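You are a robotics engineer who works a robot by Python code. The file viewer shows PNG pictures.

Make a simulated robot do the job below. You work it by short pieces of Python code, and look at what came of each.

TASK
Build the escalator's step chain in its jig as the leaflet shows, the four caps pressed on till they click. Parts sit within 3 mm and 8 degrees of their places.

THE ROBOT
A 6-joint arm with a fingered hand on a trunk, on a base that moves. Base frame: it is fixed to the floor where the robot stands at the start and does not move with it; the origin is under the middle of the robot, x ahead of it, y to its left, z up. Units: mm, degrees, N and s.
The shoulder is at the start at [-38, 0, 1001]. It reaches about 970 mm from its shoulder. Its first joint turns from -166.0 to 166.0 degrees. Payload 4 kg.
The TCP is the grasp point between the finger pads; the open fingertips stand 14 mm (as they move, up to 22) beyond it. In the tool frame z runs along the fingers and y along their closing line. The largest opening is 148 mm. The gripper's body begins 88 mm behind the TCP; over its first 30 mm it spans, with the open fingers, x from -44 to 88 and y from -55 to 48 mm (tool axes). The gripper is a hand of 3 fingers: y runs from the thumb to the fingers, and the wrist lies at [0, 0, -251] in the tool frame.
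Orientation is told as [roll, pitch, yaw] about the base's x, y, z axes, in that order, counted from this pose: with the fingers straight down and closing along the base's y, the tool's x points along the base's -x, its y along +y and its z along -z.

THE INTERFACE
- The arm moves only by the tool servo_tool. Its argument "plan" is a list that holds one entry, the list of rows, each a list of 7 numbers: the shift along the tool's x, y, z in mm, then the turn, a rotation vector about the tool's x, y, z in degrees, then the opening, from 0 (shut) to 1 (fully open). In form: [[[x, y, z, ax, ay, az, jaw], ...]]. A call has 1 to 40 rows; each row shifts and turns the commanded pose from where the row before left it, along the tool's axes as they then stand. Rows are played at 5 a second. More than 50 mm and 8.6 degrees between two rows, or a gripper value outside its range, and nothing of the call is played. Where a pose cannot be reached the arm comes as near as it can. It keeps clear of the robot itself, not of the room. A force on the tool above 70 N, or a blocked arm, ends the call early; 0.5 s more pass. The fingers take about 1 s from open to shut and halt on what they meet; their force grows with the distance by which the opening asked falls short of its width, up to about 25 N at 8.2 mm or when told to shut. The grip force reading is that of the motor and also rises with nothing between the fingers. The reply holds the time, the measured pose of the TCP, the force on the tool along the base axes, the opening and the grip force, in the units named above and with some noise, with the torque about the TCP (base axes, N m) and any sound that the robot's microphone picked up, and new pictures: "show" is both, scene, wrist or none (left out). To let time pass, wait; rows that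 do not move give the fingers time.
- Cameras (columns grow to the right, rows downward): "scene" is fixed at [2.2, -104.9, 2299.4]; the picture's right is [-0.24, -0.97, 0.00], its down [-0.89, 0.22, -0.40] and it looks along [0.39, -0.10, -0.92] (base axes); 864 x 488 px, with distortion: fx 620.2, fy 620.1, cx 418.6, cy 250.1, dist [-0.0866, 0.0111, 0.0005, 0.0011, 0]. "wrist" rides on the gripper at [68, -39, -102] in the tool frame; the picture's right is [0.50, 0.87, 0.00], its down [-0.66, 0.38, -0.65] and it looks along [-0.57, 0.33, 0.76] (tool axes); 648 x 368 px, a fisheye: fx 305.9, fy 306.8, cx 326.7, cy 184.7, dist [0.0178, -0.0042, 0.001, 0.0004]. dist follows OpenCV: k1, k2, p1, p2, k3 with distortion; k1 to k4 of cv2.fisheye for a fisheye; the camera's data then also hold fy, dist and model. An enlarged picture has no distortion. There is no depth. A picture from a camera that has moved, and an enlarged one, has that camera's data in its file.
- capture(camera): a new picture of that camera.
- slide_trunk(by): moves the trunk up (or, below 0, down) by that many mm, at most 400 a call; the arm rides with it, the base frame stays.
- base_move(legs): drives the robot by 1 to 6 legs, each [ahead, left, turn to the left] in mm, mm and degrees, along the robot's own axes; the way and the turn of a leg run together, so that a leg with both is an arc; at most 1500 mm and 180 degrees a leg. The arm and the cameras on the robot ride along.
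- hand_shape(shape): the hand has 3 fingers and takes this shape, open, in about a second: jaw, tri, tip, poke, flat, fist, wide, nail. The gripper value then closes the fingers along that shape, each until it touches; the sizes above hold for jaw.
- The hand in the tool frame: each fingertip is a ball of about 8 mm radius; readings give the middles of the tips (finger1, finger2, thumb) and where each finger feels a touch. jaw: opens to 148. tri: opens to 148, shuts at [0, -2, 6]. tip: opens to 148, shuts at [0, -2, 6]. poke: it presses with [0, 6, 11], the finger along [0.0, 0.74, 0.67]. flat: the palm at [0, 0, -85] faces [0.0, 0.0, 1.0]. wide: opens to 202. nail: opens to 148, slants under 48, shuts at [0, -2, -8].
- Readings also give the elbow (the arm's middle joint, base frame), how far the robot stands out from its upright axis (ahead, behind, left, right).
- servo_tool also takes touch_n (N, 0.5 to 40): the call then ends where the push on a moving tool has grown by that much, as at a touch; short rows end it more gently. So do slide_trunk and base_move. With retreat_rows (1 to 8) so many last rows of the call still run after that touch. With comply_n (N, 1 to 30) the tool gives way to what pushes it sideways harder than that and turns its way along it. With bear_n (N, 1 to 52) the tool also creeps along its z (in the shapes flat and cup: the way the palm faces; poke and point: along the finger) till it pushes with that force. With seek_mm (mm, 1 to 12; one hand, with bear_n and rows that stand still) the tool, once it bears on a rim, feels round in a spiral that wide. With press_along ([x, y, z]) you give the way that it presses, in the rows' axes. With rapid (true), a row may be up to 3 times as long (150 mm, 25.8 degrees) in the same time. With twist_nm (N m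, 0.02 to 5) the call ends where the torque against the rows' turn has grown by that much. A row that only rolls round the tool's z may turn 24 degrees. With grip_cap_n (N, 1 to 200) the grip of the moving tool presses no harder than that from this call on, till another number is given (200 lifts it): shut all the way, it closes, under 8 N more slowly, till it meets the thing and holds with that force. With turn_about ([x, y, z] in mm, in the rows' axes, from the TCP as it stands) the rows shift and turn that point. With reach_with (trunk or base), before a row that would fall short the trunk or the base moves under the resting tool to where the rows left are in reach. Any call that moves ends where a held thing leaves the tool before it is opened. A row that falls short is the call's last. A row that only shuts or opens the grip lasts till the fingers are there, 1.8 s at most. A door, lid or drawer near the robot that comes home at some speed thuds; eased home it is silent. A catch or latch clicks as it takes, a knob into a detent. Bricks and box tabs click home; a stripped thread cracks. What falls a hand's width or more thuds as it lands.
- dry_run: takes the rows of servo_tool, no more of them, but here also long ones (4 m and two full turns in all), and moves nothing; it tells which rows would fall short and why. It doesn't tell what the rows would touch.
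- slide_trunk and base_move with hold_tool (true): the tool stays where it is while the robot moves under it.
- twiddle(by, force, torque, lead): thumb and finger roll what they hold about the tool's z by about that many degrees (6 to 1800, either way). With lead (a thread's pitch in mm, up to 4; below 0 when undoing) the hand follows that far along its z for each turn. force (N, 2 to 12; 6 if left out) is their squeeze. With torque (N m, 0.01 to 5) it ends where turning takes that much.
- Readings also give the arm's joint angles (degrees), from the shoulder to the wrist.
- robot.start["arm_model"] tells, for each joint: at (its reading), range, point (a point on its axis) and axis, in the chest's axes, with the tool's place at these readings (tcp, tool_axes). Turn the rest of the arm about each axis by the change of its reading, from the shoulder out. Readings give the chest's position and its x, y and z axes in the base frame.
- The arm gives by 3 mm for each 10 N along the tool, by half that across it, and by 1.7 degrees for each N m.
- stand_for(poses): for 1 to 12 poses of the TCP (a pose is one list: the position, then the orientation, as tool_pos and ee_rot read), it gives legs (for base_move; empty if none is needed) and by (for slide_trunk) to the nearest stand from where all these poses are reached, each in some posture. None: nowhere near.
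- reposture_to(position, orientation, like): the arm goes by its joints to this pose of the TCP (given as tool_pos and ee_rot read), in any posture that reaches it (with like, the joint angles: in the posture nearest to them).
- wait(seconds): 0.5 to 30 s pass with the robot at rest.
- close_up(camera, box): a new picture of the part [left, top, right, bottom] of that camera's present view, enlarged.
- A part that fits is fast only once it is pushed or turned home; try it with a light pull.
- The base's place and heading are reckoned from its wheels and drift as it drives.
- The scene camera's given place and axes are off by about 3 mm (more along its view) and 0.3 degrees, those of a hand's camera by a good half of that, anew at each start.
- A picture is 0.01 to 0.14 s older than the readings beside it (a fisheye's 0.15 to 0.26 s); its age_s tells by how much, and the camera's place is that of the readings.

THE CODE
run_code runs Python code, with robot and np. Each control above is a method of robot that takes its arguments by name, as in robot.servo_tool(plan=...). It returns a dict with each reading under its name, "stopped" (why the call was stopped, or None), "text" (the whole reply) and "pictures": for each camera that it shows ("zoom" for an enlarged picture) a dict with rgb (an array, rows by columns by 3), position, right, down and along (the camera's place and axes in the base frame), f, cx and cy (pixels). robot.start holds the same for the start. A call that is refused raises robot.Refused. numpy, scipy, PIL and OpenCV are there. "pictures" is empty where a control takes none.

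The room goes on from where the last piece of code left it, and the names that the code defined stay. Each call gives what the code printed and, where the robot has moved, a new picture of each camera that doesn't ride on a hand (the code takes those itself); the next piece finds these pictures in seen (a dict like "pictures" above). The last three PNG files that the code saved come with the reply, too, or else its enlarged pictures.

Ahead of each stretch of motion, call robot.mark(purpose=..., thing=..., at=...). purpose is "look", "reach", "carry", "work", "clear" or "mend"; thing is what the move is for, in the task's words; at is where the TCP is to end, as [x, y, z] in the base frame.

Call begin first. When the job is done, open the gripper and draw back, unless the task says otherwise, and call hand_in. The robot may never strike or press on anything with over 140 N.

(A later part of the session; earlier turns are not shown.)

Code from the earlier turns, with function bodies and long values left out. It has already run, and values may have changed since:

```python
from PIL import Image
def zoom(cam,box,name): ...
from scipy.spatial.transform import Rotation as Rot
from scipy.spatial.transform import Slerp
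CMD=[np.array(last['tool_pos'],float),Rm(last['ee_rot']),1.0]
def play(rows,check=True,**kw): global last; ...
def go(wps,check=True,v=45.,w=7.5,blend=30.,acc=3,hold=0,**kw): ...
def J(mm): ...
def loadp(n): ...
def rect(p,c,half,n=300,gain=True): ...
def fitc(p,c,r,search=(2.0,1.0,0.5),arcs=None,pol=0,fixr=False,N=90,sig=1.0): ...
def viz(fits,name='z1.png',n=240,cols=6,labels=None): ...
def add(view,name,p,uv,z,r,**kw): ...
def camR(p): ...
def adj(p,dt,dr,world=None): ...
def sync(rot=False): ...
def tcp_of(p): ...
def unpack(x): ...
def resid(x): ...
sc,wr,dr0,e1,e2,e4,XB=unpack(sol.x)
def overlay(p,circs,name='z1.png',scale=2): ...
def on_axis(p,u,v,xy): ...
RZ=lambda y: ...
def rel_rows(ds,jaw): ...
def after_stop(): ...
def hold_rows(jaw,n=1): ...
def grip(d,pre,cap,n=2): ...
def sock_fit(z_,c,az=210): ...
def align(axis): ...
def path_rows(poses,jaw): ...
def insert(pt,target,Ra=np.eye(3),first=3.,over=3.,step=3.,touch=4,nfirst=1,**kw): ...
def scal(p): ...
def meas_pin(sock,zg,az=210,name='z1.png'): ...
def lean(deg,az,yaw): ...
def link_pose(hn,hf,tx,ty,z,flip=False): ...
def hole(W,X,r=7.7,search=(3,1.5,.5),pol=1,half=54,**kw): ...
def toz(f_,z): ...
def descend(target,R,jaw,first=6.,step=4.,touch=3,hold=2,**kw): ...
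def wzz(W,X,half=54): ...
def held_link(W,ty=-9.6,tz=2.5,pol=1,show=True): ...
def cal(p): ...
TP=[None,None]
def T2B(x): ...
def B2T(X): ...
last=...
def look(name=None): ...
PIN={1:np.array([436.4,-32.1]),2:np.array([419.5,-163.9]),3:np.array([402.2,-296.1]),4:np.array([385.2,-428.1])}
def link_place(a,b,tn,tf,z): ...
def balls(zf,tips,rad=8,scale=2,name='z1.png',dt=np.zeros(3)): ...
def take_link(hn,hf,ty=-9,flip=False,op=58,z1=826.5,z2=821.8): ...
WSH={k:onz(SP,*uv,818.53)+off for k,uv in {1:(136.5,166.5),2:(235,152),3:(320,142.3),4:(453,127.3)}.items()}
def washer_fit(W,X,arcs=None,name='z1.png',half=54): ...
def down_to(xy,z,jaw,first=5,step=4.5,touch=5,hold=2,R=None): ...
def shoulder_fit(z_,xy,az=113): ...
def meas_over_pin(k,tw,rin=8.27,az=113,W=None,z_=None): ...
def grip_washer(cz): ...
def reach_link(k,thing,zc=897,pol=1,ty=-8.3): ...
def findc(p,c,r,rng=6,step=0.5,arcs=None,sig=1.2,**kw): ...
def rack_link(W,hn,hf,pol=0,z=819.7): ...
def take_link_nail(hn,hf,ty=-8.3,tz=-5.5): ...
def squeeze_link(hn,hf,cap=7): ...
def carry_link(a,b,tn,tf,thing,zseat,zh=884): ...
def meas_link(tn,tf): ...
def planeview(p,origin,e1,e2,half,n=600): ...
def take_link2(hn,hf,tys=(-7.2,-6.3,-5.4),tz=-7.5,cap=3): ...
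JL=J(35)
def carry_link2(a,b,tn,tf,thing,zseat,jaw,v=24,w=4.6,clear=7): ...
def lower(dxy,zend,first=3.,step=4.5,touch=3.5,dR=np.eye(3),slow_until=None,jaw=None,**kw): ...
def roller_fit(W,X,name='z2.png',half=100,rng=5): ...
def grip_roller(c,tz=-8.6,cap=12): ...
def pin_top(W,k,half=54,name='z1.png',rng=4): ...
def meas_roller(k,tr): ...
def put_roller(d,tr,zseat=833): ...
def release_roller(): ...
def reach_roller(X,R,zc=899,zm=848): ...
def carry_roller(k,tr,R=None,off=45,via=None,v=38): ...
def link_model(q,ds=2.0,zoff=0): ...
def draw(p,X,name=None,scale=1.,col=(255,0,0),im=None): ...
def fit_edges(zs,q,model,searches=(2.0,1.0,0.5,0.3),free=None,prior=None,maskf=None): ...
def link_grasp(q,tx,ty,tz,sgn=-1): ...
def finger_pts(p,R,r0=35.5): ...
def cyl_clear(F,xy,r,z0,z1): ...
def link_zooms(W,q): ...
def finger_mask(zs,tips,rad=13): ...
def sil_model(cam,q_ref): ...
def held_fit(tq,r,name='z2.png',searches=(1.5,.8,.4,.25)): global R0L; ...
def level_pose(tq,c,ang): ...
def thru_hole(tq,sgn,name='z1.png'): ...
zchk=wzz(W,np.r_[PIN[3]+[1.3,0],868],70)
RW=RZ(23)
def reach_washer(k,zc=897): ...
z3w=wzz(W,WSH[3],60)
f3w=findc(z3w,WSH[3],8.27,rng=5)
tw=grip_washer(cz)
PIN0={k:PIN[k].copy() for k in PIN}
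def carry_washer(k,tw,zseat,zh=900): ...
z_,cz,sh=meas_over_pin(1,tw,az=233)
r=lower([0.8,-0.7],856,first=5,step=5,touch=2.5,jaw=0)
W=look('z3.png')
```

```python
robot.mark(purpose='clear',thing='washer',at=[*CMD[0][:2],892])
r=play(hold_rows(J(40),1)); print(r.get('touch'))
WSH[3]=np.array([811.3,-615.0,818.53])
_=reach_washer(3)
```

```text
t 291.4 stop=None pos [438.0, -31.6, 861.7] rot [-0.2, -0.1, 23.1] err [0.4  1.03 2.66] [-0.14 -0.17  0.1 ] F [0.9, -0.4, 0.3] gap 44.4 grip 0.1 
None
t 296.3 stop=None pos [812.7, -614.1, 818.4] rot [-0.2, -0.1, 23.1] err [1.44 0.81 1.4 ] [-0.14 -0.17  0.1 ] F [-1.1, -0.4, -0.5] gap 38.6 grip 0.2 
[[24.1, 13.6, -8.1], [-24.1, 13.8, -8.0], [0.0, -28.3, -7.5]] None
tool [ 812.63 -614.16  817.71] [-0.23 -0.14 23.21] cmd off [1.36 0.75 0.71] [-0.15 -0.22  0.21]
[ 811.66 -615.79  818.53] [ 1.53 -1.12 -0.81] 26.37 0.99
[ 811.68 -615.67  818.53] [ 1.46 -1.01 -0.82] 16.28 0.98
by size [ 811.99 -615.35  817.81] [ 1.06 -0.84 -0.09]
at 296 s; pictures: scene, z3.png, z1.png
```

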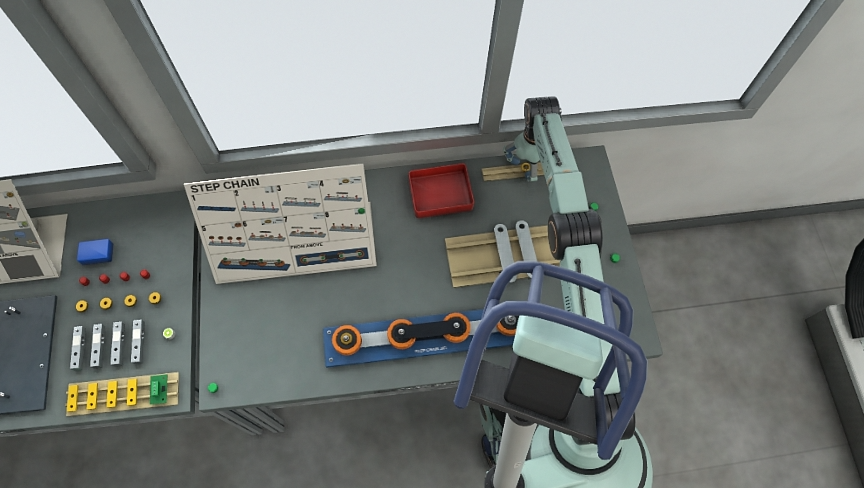

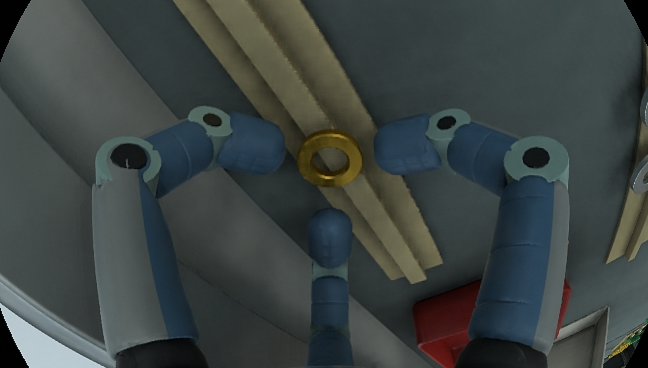

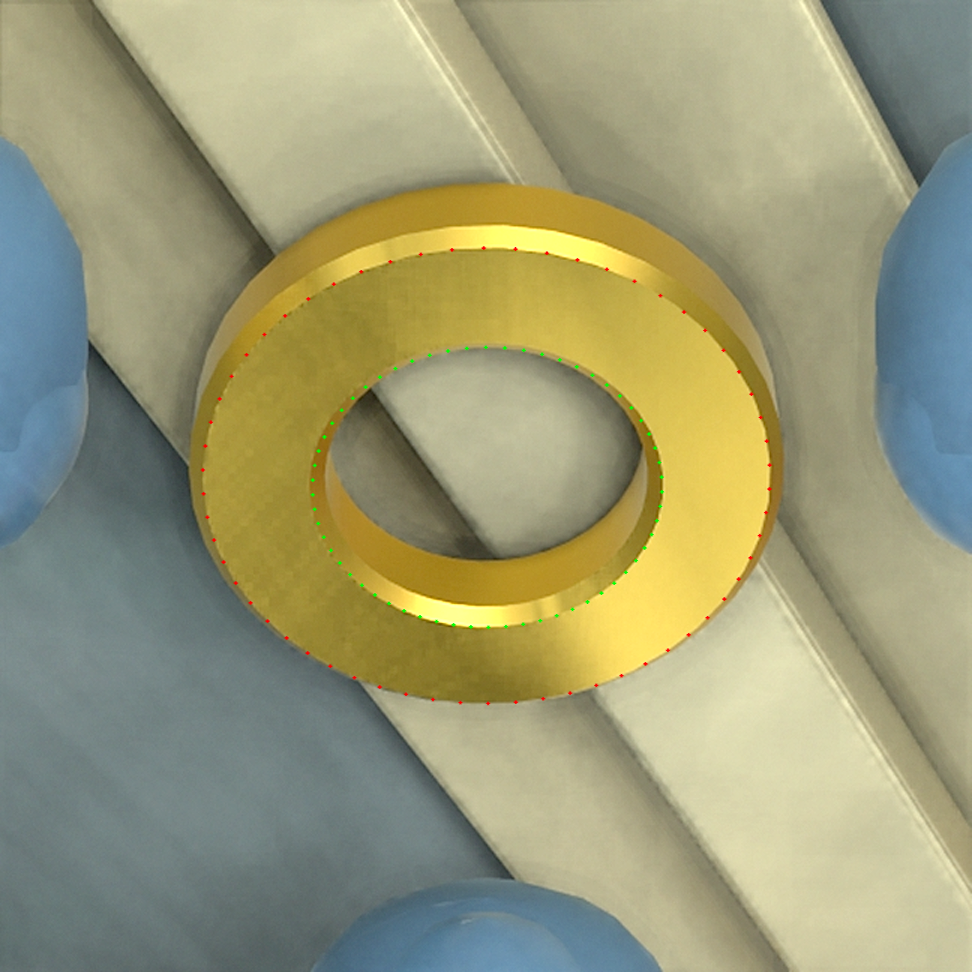

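```python
tw=grip_washer(np.array([811.9,-615.45,817.9]))
carry_washer(4,tw,858.5,zh=906)
z_,cz,sh=meas_over_pin(4,tw,az=233)
```

```text
t 298.6 stop=None pos [811.8, -615.2, 814.8] rot [-0.2, -0.1, 23.1] err [ 0.39 -0.17  2.2 ] [-0.14 -0.17  0.1 ] F [0.4, 1.4, 1.8] gap 21.3 grip 4.9 
[[16.1, 8.8, -8.3], [-16.3, 9.2, -7.5], [-0.5, -19.2, -9.6]] [[11.2, 7.8, -1.2], [-11.4, 7.9, -1.1], [-1.3, -13.8, -1.1]] [0.09, 0.26, 0.6]
tool [ 811.55 -614.75  815.14] [-0.15 -0.04 23.17] cmd off [0.14 0.29 2.55] [-0.12 -0.1   0.17]
[ 811.77 -616.02  820.14] [ 0.29 -1.28 -5.  ] 26.09 0.81
[ 811.43 -615.77  820.14] [ 0.5  -0.91 -5.  ] 15.98 0.83
held [-1.82  0.47 -1.61]
Traceback (most recent call last):
  File "code159", line 2, in <module>
    tw=grip_washer(np.array([811.9,-615.45,817.9]))
  File "code98", line 7, in grip_washer
    assert r.get('touch') and all(t is not None for t in r['touch']) and -7.5<tw[2]<-3.2
           ^^^^^^^^^^^^^^^^^^^^^^^^^^^^^^^^^^^^^^^^^^^^^^^^^^^^^^^^^^^^^^^^^^^^^^^^^^^^^
AssertionError
at 299 s; pictures: scene, z2.png
```

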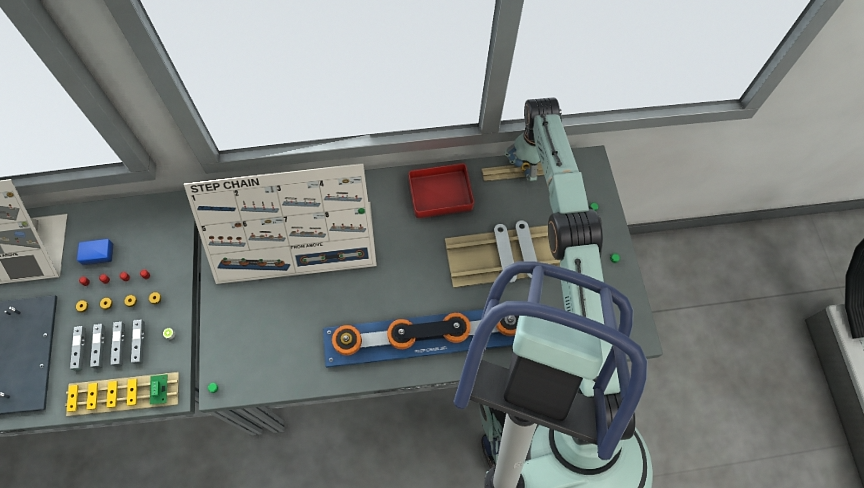

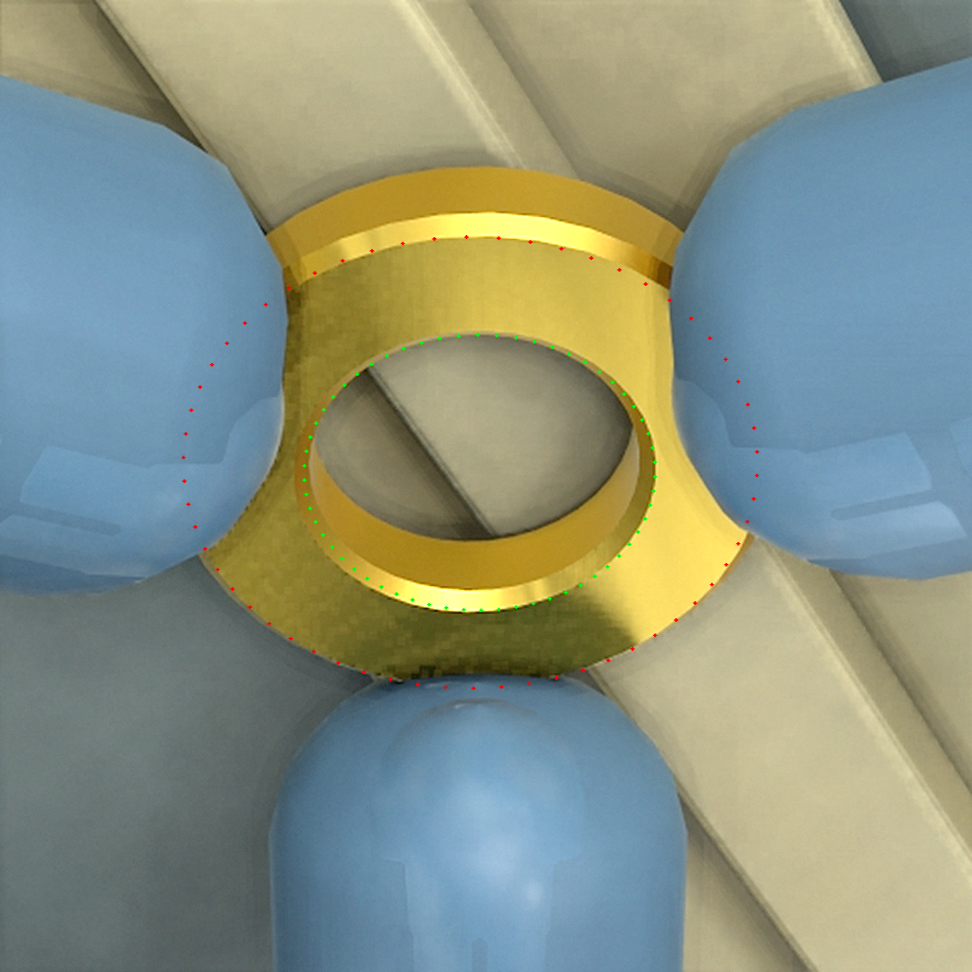

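```python
tw=np.array([-0.7,-0.7,-3.6])
carry_washer(4,tw,858.5,zh=906)
z_,cz,sh=meas_over_pin(4,tw,az=233)
```

```text
t 302.5 stop=None pos [386.9, -426.3, 906.4] rot [-0.2, -0.1, 23.1] err [0.19 1.97 0.41] [-0.14 -0.17  0.1 ] F [0.9, 1.1, -1.3] gap 21.5 grip 4.0 
[[16.1, 8.8, -8.3], [-16.3, 9.2, -7.5], [-0.5, -19.2, -9.6]] [[10.4, 6.1, -1.3], [-12.3, 8.1, -1.6], [0.4, -14.5, -1.3]]
tool [ 386.2  -427.5   905.13] [-0.26 -0.01 23.24] cmd off [-0.51  0.77 -0.85] [-0.24 -0.12  0.24]
[ 387.35 -427.82  908.74] [-0.93 -0.76 -3.6 ] 16.25 0.94
[ 387.65 -428.91  868.57] [-0.77 -1.7  36.57] 13.54 0.82
washer by size [ 388.18 -426.72  906.97] [-2.13 -0.07 -1.84]
offset [ -0.53  -2.19 -38.4 ]
at 303 s; pictures: scene, z3.png, z1.png
```

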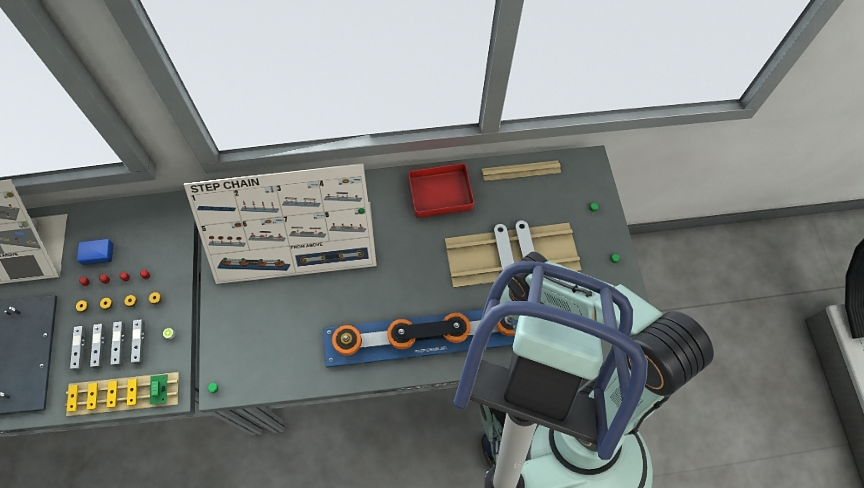

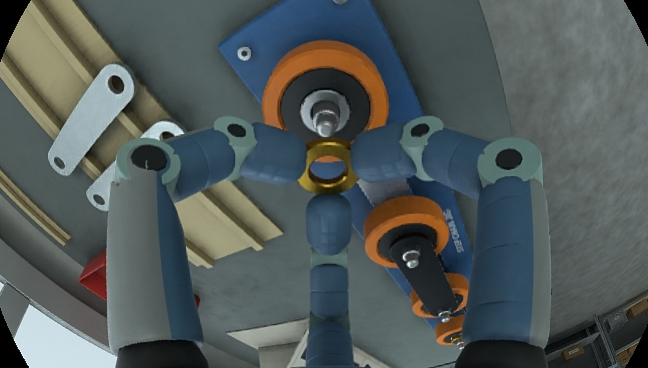

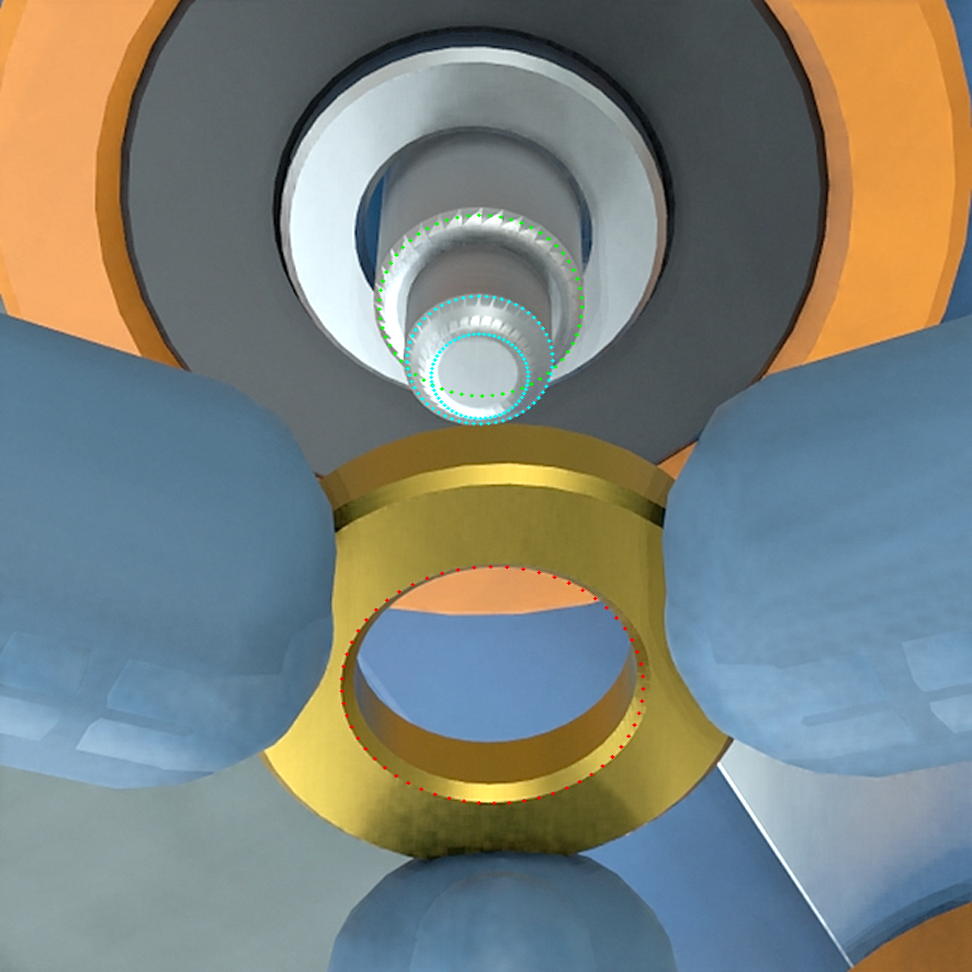

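```python
r=lower([0.4,-1.2],856.5,first=5,step=5,touch=2.5,jaw=0)
W=look('z3.png')
```

```text
t 304.9 stop=stopped in row 9: the force on the tool changed by as much as was asked; the commanded pose now lies on the row's line, as far along as the tool got pos [387.1, -430.1, 869.9] rot [-0.2, -0.1, 23.1] err [ 0.5 -1.4 13.4] [-0.14 -0.17  0.1 ] F [-0.8, 0.1, -0.1] gap 20.6 grip 4.7 
[[16.2, 7.6, -7.7], [-16.3, 9.2, -7.5], [0.2, -19.7, -8.7]] [[10.4, 7.6, -1.5], [-10.8, 6.8, -1.6], [2.5, -14.2, -1.3]]
tool [ 388.88 -429.66  868.58] [-0.23 -0.03 23.08] cmd off [ 2.28 -0.96 -1.32] [-0.2  -0.11  0.07]
at 305 s; pictures: scene, z3.png
```

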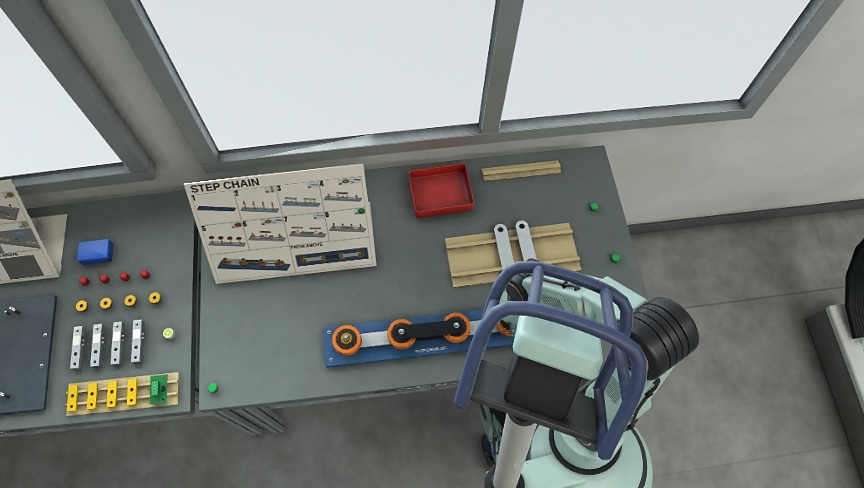

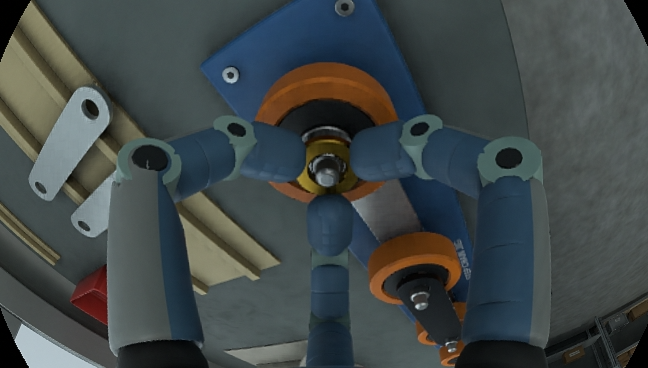

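```python
z_=wzz(W,T2B([-0.7,-0.7,-4]),40)
fi=fitc(z_,T2B([-0.7,-0.7,-3.6]),8.27,search=(1.5,.8,.4)); print(fi['c'],B2T(fi['c']),2*fi['r'],fi['inl'])
ft=findc(z_,[*T2B([-0.7,-0.7,-4])[:2],877.4],3.1,rng=4); print(ft['c'],2*ft['r'],ft['inl'])
c=ft['c']; overlay(z_,[(fi['c'],fi['r']),(c,3.1,(0,255,255)),(c-[0,0,1.9],4.7,(0,255,255)),(c-[0,0,8.83],6.77,(0,255,0))],'z1.png',1.5)
```

```text
[ 389.91 -430.83  872.19] [-0.49 -1.49 -3.6 ] 16.180194215529173 0.8333333333333334
[ 390.52 -430.41  877.4 ] 5.962290110633876 0.9444444444444444
at 305 s; pictures: z1.png
```

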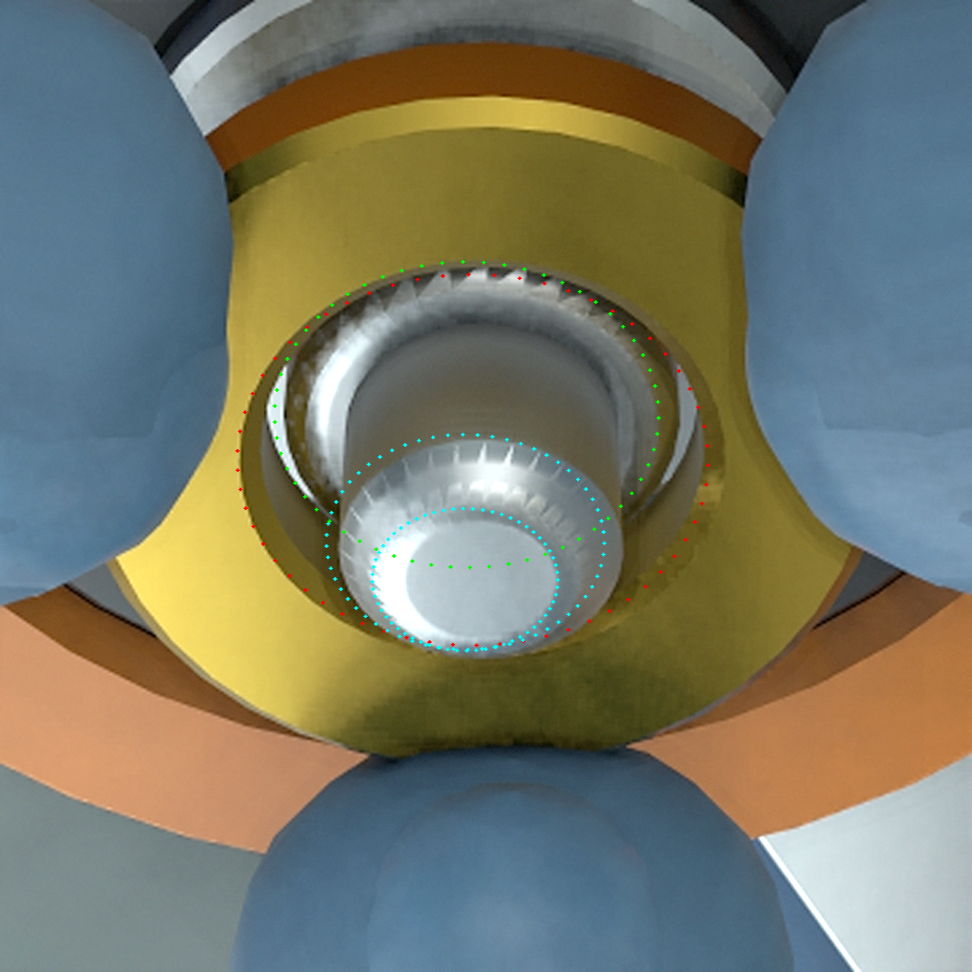

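```python
r=play(rel_rows([[1.1,1.5,0.6]],0)+hold_rows(0,1))
r=lower([0,0],856.5,first=2.5,step=3,touch=2.5,jaw=0)
W=look('z3.png')
```

```text
t 305.3 stop=None pos [388.0, -428.0, 870.0] rot [-0.2, -0.1, 23.1] err [-1.98  0.17  0.82] [-0.14 -0.17  0.1 ] F [-0.7, 0.0, 0.3] gap 20.3 grip 5.1 
t 306.8 stop=stopped in row 5: the force on the tool changed by as much as was asked; the commanded pose now lies on the row's line, as far along as the tool got pos [386.6, -427.6, 860.4] rot [-0.2, -0.1, 23.1] err [-3.38  0.57  3.9 ] [-0.14 -0.17  0.1 ] F [1.1, -0.6, 0.0] gap 21.1 grip 5.1 
[[16.2, 7.6, -7.7], [-16.3, 9.2, -7.5], [-0.4, -20.5, -8.0]] [[10.7, 7.3, -1.3], [-12.1, 7.5, -1.0], [1.3, -15.3, -1.3]]
tool [ 388.44 -427.62  859.85] [-0.16  0.04 23.16] cmd off [-1.54  0.54 -0.55] [-0.16 -0.03  0.16]
at 307 s; pictures: scene, z3.png
```

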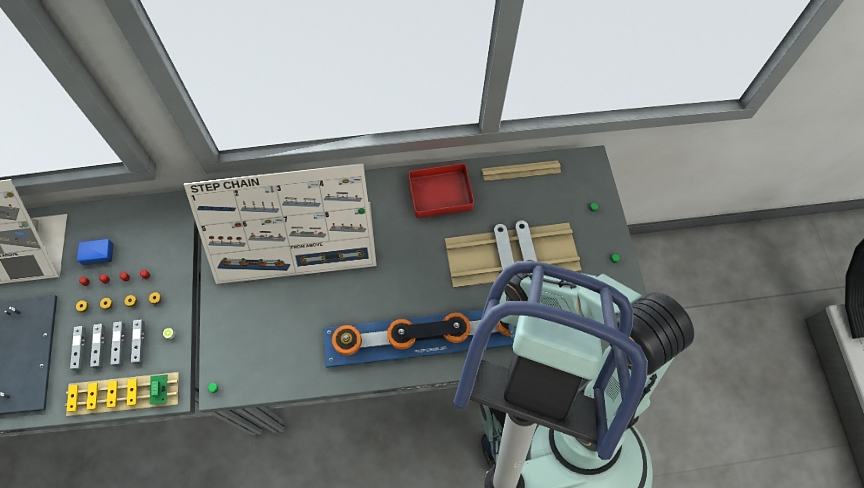

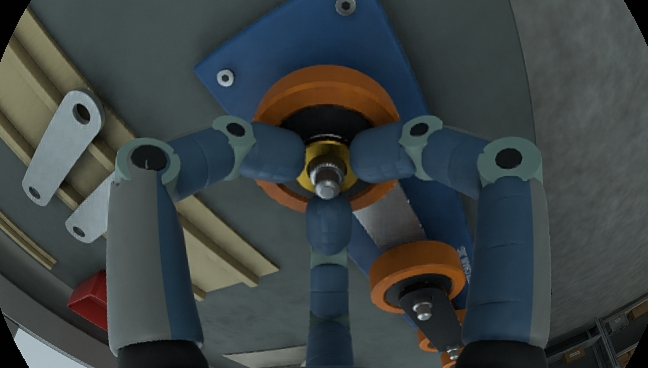

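```python
hn,hf=rack_link(W,XB['L4n']+[1.3,2,0],XB['L4f']+[1.3,2,0],z=820.6)
hn=np.r_[hn[:2],820.6]; hf=np.r_[hf[:2],820.6]
if abs(np.linalg.norm(hn-hf)-133.1)>1 or np.linalg.norm(hn-XB['L4n'])>7 or np.linalg.norm(hf-XB['L4f'])>7: hn,hf=XB['L4n']+[1.3,2,0],XB['L4f']+[1.3,2,0]
robot.mark(purpose='clear',thing='washer',at=[*CMD[0][:2],892])
r=play(hold_rows(J(40),1)); print(r.get('touch'))
def reach_link2(hn,hf,thing,zc=893):
    pL,RL,psi=link_pose(hn,hf,0,-8.3,829); print(pL,psi)
    robot.mark(purpose='reach',thing=thing,at=[*pL[:2],810])
    p0=CMD[0].copy(); u=pL-p0; u[2]=0; L=np.linalg.norm(u); u/=L; S_=Slerp([0,1],Rot.from_matrix([CMD[1],RL]))
    r=go([([*p0[:2],zc],CMD[1],CMD[2]),(np.r_[(p0+u*90)[:2],zc+2],S_([min(.6,90/L)]).as_matrix()[0],J(55)),([*pL[:2],862],RL,J(55)),(pL,RL,J(55))],hold=3,blend=18,w=8,v=40)
    print(r['fingertips'])
    W=look('z3.png'); hn,hf=rack_link(W,hn,hf,z=820.6); print(B2T(hn),B2T(hf)); return hn,hf
hn,hf=reach_link2(hn,hf,'light link')
```

```text
hole [ 505.39 -533.14  820.6 ] [ -66.05 -142.9    39.6 ] 15.53 1.0
hole [ 636.53 -545.52  820.6 ] [-181.76 -205.86   39.7 ] 15.37 1.0
pitch 131.73 top z 819.13 tool 40.72
t 308.0 stop=None pos [386.6, -427.6, 860.3] rot [-0.2, -0.1, 23.1] err [-1.84  0.02  0.45] [-0.14 -0.17  0.1 ] F [0.2, 0.1, 0.0] gap 38.0 grip 0.1 
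None
[ 574.11 -531.58  829.  ] -5.394342832680958
t 310.6 stop=None pos [573.9, -530.0, 830.9] rot [-0.2, -0.1, -5.5] err [-0.2   1.56  1.9 ] [-0.21 -0.08 -0.11] F [-0.4, -0.7, 0.0] gap 54.1 grip 0.1 
[[31.5, 17.8, -4.3], [-32.0, 17.0, -3.6], [-0.2, -34.5, -3.9]]
tool [ 574.51 -528.94  830.29] [-0.23 -0.12 -5.53] cmd off [0.41 2.62 1.29] [-0.24 -0.1  -0.13]
hole [ 505.77 -532.43  820.6 ] [ 68.1  -10.06   9.59] 15.44 1.0
hole [ 638.08 -545.04  820.6 ] [-64.8   -9.86   9.86] 15.48 0.93
pitch 132.91 top z 820.44 tool 9.85
[ 68.11 -10.01   9.75] [-64.99  -9.8   10.02]
at 311 s; pictures: scene, z3.png, z2.png
```

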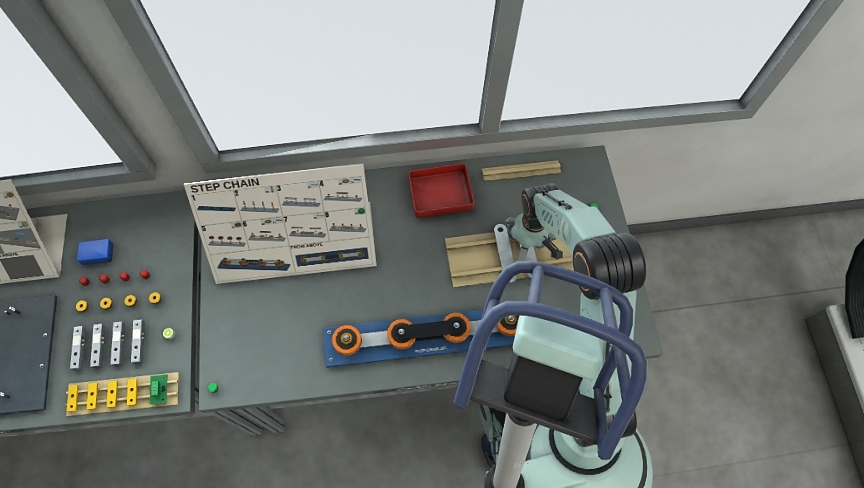

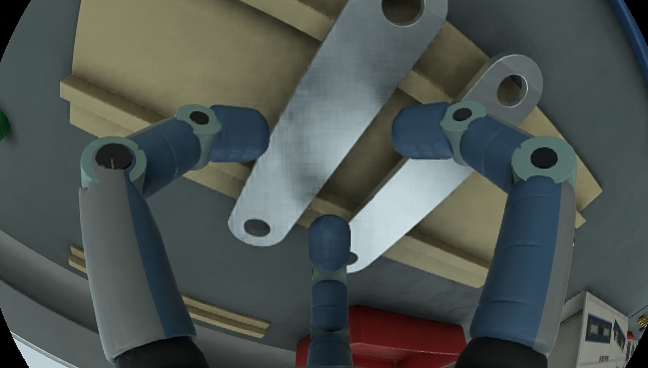

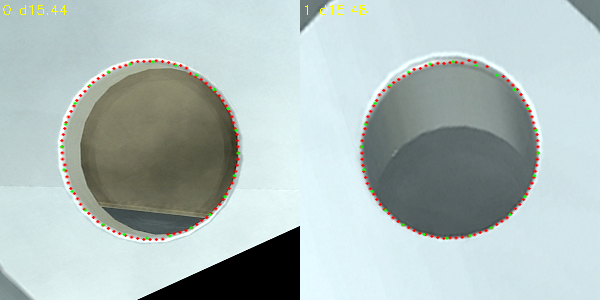

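```python
def take_link3(hn,hf,thing,at,tzf=-11.0):
    t0=(B2T(hn)+B2T(hf))/2; e=B2T(hn)-B2T(hf); ang=np.degrees(np.arctan2(e[1],e[0]))
    dx,dy=t0[0]-1.0,t0[1]+8.3; dz=t0[2]+5.3
    rows=[[dx,dy,dz*.2,0,0,ang,J(55)],[0,0,dz*.3,0,0,0,J(55)],[0,0,dz*.3,0,0,0,J(55)],[0,0,dz*.2,0,0,0,J(55)],[0,0,3.0,0,0,0,J(50)],[0,0,-tzf-8.3,0,0,0,J(47)],[0,0,0,0,0,0,J(47)]]
    rows=[[float(x) for x in w_] for w_ in rows]+hold_rows(JL,4)
    r=play(rows,grip_cap_n=6.5); print(r['fingertips'],r.get('touch'),r.get('mean force'))
    W=look('z3.png'); hn,hf=rack_link(W,hn,hf,z=hn[2]); tn,tf=B2T(hn),B2T(hf); print(tn,tf)
    ok=r['grasp_force']>5 and r.get('touch') and all(t is not None for t in r['touch']) and min(abs(r['fingertips'][0][0]),abs(r['fingertips'][1][0]))>19 and (tn[2]+tf[2])/2<-9.3
    assert ok
    robot.mark(purpose='carry',thing=thing,at=at)
    r=play(rel_rows([[0,0,2],[0,0,4],[0,0,6],[0,0,4]],JL)+hold_rows(JL,2)); print(r['fingertips'],r.get('touch'),r.get('mean force'))
    u=(tf-tn)/np.linalg.norm(tf-tn); n_=np.array([0,0,-1.]); n_-=u*(n_@u); n_/=np.linalg.norm(n_)
    return held_fit(((tn+tf)/2,np.stack([u,np.cross(n_,u),n_],1)),r)
tq=take_link3(hn,hf,'light link',[404,-364,858])
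```

```text
t 313.0 stop=None pos [573.7, -533.0, 810.5] rot [-0.2, -0.1, -5.5] err [-0.1  -2.51  1.09] [-0.21 -0.08 -0.2 ] F [-0.5, 0.2, 0.0] gap 45.0 grip 7.0 
[[23.6, 14.8, -8.6], [-23.1, 15.6, -9.4], [0.0, -30.7, -7.6]] [[22.8, 9.6, -9.4], [-23.3, 8.6, -8.8], [0.0, -24.7, -7.6]] [-0.05, 0.61, 0.42]
tool [ 573.32 -534.52  809.62] [-0.39 -0.23 -5.58] cmd off [-0.48 -4.04  0.21] [-0.41 -0.19 -0.28]
hole [ 505.32 -536.42  820.44] [ 67.45  -8.59 -11.04] 15.51 0.99
hole [ 638.38 -548.94  820.44] [-66.19  -8.09 -10.5 ] 15.53 0.93
pitch 133.65 top z 820.81 tool -11.2
[ 67.44  -8.72 -11.41] [-65.66  -8.21 -10.87]
t 314.5 stop=None pos [574.3, -533.5, 825.5] rot [-0.1, -0.1, -5.5] err [ 0.98  1.02 -0.11] [-0.11 -0.09 -0.2 ] F [0.2, -0.6, -2.4] gap 44.8 grip 6.7 
[[23.6, 14.8, -8.6], [-21.9, 14.8, -9.1], [0.0, -30.7, -7.6]] [[22.8, 9.4, -9.1], [-22.4, 9.1, -8.7], [0.1, -25.8, -8.7]] [-0.43, 0.3, -2.08]
tool [ 573.21 -534.3   825.37] [-0.15 -0.23 -5.52] cmd off [-0.11  0.22 -0.24] [-0.17 -0.21 -0.22]
n 184 med 0.034
n 187 med 0.03
[ 571.5  -541.65  835.21] [ 0.96 -7.5  -9.83] roll 1.51 pitch 0.31 yaw -0.01
at 315 s; pictures: scene, z3.png, z2.png
```

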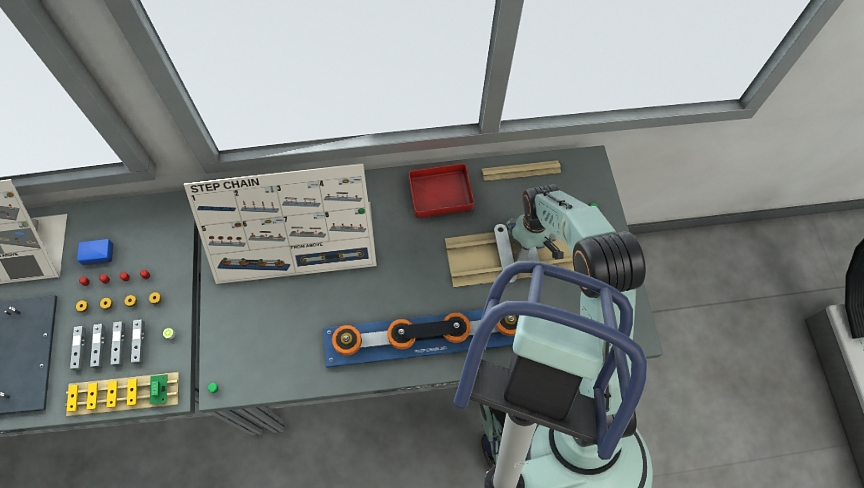

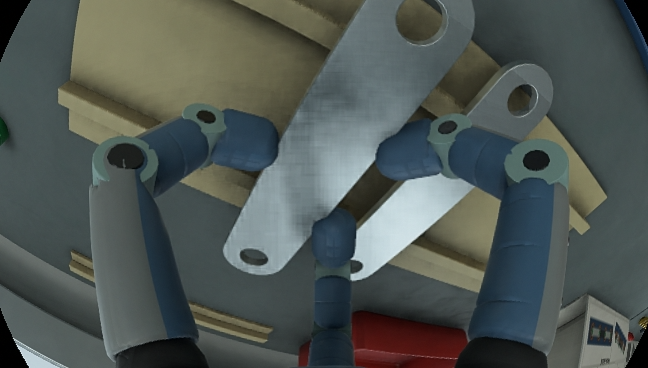

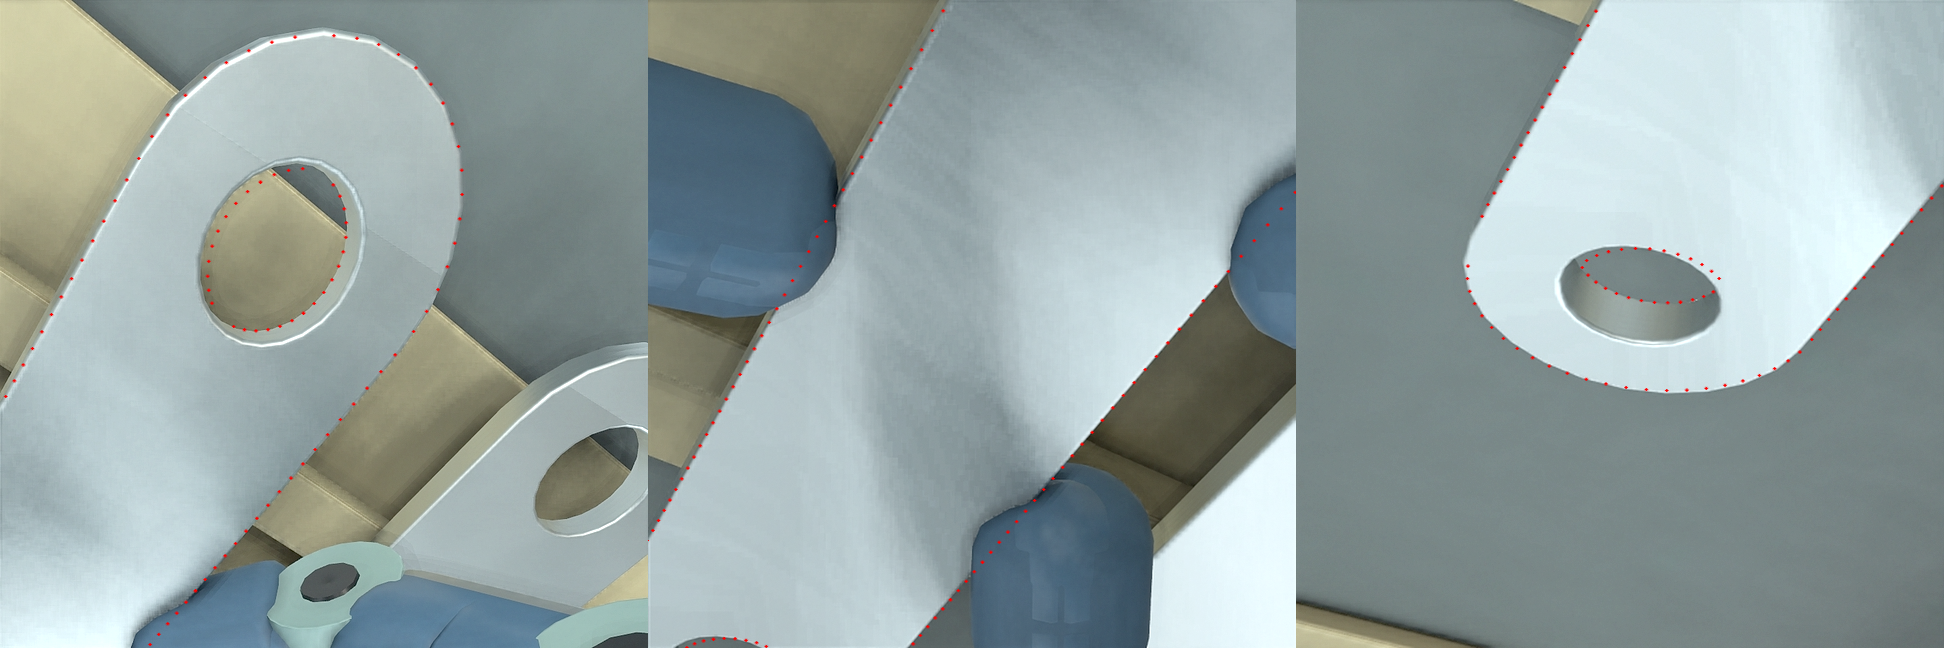

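```python
W=look(); hn,hf=rack_link(W,T2B([67.4,-8.7,-11]),T2B([-65.7,-8.2,-11]),z=T2B([0,0,-11])[2]); tn,tf=B2T(hn),B2T(hf); print(tn,tf)
def carry_link2(a,b,tn,tf,thing,zseat,jaw,v=26,w=5.2,clear=7):
    zb=(tn[2]+tf[2])/2+5
    zh=877.4+clear+zb
    pH,RH,psi=link_place(a,b,tn,tf,zh); print(pH,psi)
    robot.mark(purpose='carry',thing=thing,at=[*pH[:2],zseat+zb])
    p0=CMD[0]; S_=Slerp([0,1],Rot.from_matrix([CMD[1],RH])); L=np.linalg.norm((pH-p0)[:2]); f=min(0.1,25/L)
    p1=p0+(pH-p0)*f; p1[2]=zh+8
    r=go([(p1,S_([f]).as_matrix()[0],jaw),([*pH[:2],zh+10],RH,jaw),(pH,RH,jaw)],hold=3,v=v,w=w,blend=20,acc=4)
    print(r['fingertips'],r.get('touch'),r.get('mean force'))
    assert not r['stopped']
carry_link2(3,4,tn,tf,'light link',863.3,JL)
W,zn,zf,fn,ff=meas_link(tn,tf)
```

```text
tool [ 573.21 -534.3   825.37] [-0.15 -0.23 -5.52] cmd off [0. 0. 0.] [-0.17 -0.21 -0.22]
hole [ 505.28 -536.19  836.37] [ 67.39  -8.44 -11.24] 15.68 0.97
hole [ 635.89 -549.12  836.37] [-63.85  -8.75 -10.73] 15.28 1.0
pitch 131.25 top z 835.09 tool -9.72
[67.4  -7.99 -9.97] [-65.7   -8.28  -9.45]
[ 404.12 -364.42  879.69] -97.25019771224075
t 317.7 stop=stopped in row 14: the held thing left the tool; the commanded pose is now the measured one pos [476.5, -435.2, 891.1] rot [0.0, -0.6, -58.2] err [ 72.37 -70.75  11.41] [-0.6  -0.13 39.05] F [-0.1, 0.1, 0.1] gap 30.4 grip 6.7 
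[[17.3, 9.6, -11.6], [-16.3, 9.3, -10.0], [-0.1, -21.1, -10.0]] None None
Traceback (most recent call last):
  File "code166", line 13, in <module>
    carry_link2(3,4,tn,tf,'light link',863.3,JL)
    ~~~~~~~~~~~^^^^^^^^^^^^^^^^^^^^^^^^^^^^^^^^^
  File "code166", line 12, in carry_link2
    assert not r['stopped']
           ^^^^^^^^^^^^^^^^
AssertionError
at 318 s; pictures: scene, z2.png
```

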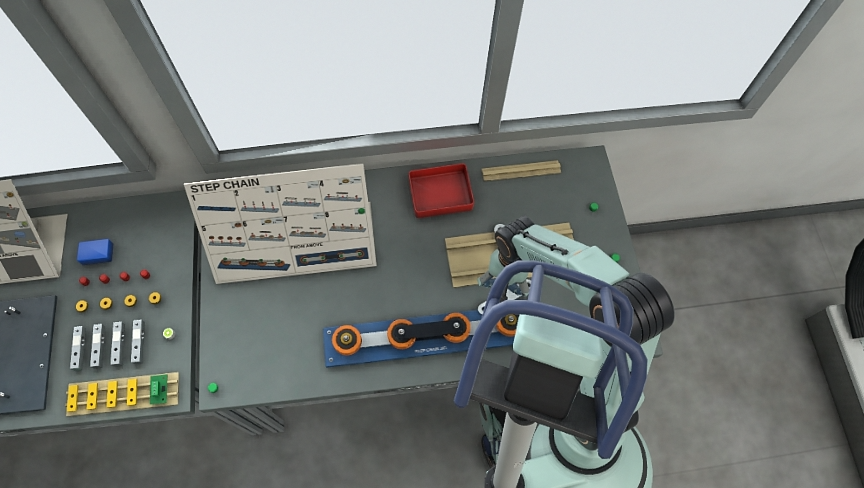

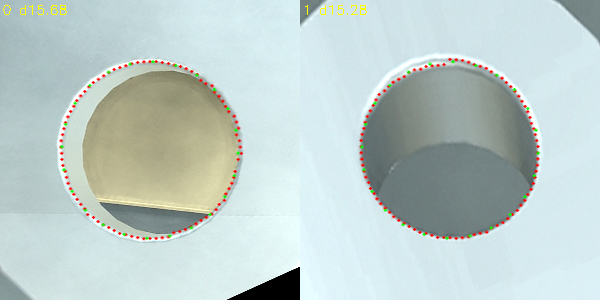

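```python
print(last['text'])
W=look('z3.png'); CMD[1]=TP[1].copy()
im=rect(W,[490,-450,812],130,900); Image.fromarray(im).save('z1.png')
zs_=zoom('scene',[440,220,600,350],'z2.png')
```

```text
time: 317.7
tool_pos: [476.5, -435.2, 891.1]
ee_rot: [0.0, -0.6, -58.2]
force: [-0.1, 0.1, 0.1]
wrist_torque: [0.02, -0.01, -0.03]
finger_gap: 30.4
grasp_force: 6.7
shape: nail
fingertips: [[17.3, 9.6, -11.6], [-16.3, 9.3, -10.0], [-0.1, -21.1, -10.0]]
joint angles: [-14.1, -0.5, 0.0, 125.4, -4.7, 44.2, -14.8]
elbow: [218.5, -508.6, 1361.3]
joints allow a turn about the tool's z of: [180.0, -150.0]
trunk travel left (down, up): [-150.0, 167.0]
robot x, y, heading: [148.1, -514.2, 0.0]
stands out: [397.0, 316.0, 358.0, 260.0]
chest position: [80.5, -514.9, 1006.4]
chest axes: [[0.9806, -0.0034, -0.1962], [0.0036, 1.0, 0.0002], [0.1962, -0.0009, 0.9806]]
stopped in row 14: the held thing left the tool; the commanded pose is now the measured one
tool [ 476.09 -435.68  888.98] [ -0.13  -0.48 -58.18] cmd off [ 71.96 -71.23   9.29] [-0.5   0.02 39.07]
at 318 s; pictures: z3.png, z1.png, z2.png
```

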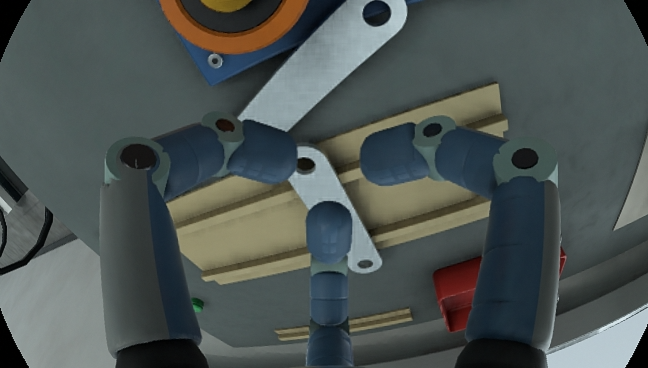

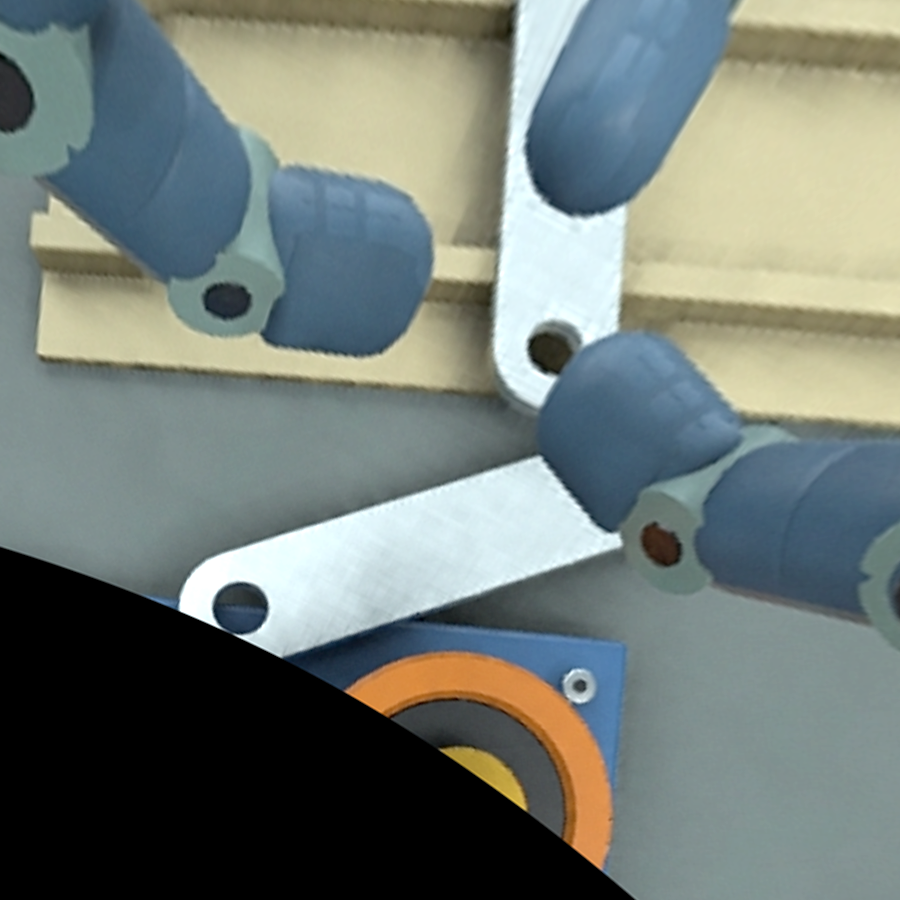

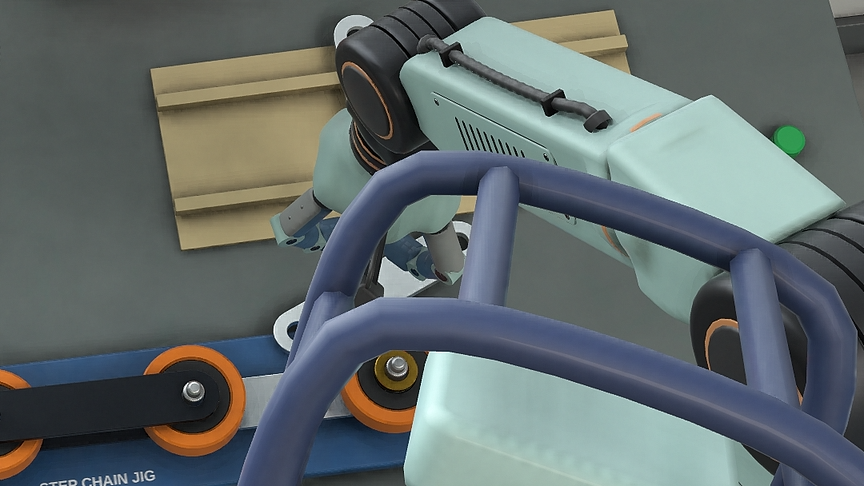

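```python
CMD[2]=JL
hn,hf=XB['L3n']+[1.3,0,0],XB['L3f']+[1.3,0,0]
zf_=wzz(W,hf,54); ff=findc(zf_,hf,7.75,rng=6); print(ff['c'],hf)
# pose of the fallen link from this view
R0L=Rot.from_rotvec(np.array([np.cos(np.radians(82.6)),np.sin(np.radians(82.6)),0])*10,degrees=True).as_matrix()@Rot.from_rotvec([0,0,106.5],degrees=True).as_matrix()
q4=np.array([462.5,-452.5,813.5,0,0,0.]); zs=link_zooms(W,q4)
q4=fit_edges(zs,q4,link_model,searches=(3,2,1,.5,.3),maskf=finger_mask(zs,last['fingertips'])); P_,N_,RL4=link_model(q4)
print(q4,'normal',RL4[:,2],'tilt',np.degrees(np.arccos(RL4[2,2])),'az',np.degrees(np.arctan2(RL4[1,2],RL4[0,2])),'dir',np.degrees(np.arctan2(RL4[1,0],RL4[0,0])),'lowest',link_model(q4,zoff=-5)[0][:,2].min())
Image.fromarray(np.hstack([draw(z,P_) for z in zs])).save('z1.png'); L4pose=(q4[:3].copy(),RL4.copy())
pL,RL,psi=link_pose(hn,hf,0,-8.3,829); print(pL,psi)
robot.mark(purpose='reach',thing='light link',at=[*pL[:2],811])
r=go([([*pL[:2],866],RL,J(55)),(pL,RL,J(55))],hold=3,blend=18,w=8,v=40)
print(r['fingertips'])
W=look('z3.png'); hn,hf=rack_link(W,hn,hf,z=820.6); print(B2T(hn),B2T(hf))
```

```text
[ 646.5  -486.34  820.58] [ 640.79 -483.64  820.58]
n 161 med 0.017
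[ 464.36 -452.66  814.17    0.56   -0.16    2.47] normal [ 0.17 -0.02  0.99] tilt 9.918623334746503 az -8.235642098122906 dir 108.66706574429523 lowest 801.0694939479547
[ 575.29 -469.05  829.  ] -5.453080792265546
t 320.5 stop=None pos [575.6, -466.2, 830.2] rot [-0.1, 0.1, -5.2] err [0.31 2.85 1.2 ] [-0.09  0.11  0.25] F [0.5, 0.5, 1.1] gap 52.7 grip 0.1 
[[30.3, 17.9, -4.8], [-30.5, 18.1, -4.5], [0.5, -34.0, -4.6]]
tool [ 575.33 -468.23  830.06] [-0.16  0.1  -5.16] cmd off [0.04 0.82 1.06] [-0.15  0.12  0.29]
hole [ 510.03 -473.98  820.6 ] [ 64.5  -11.57   9.61] 15.51 1.0
hole [ 642.96 -488.92  820.6 ] [-69.24 -14.49   9.38] 15.61 0.93
pitch 133.77 top z 821.16 tool 8.9
[ 64.51 -11.71   9.05] [-68.55 -14.61   8.82]
at 321 s; pictures: scene, z1.png, z3.png, z2.png
```

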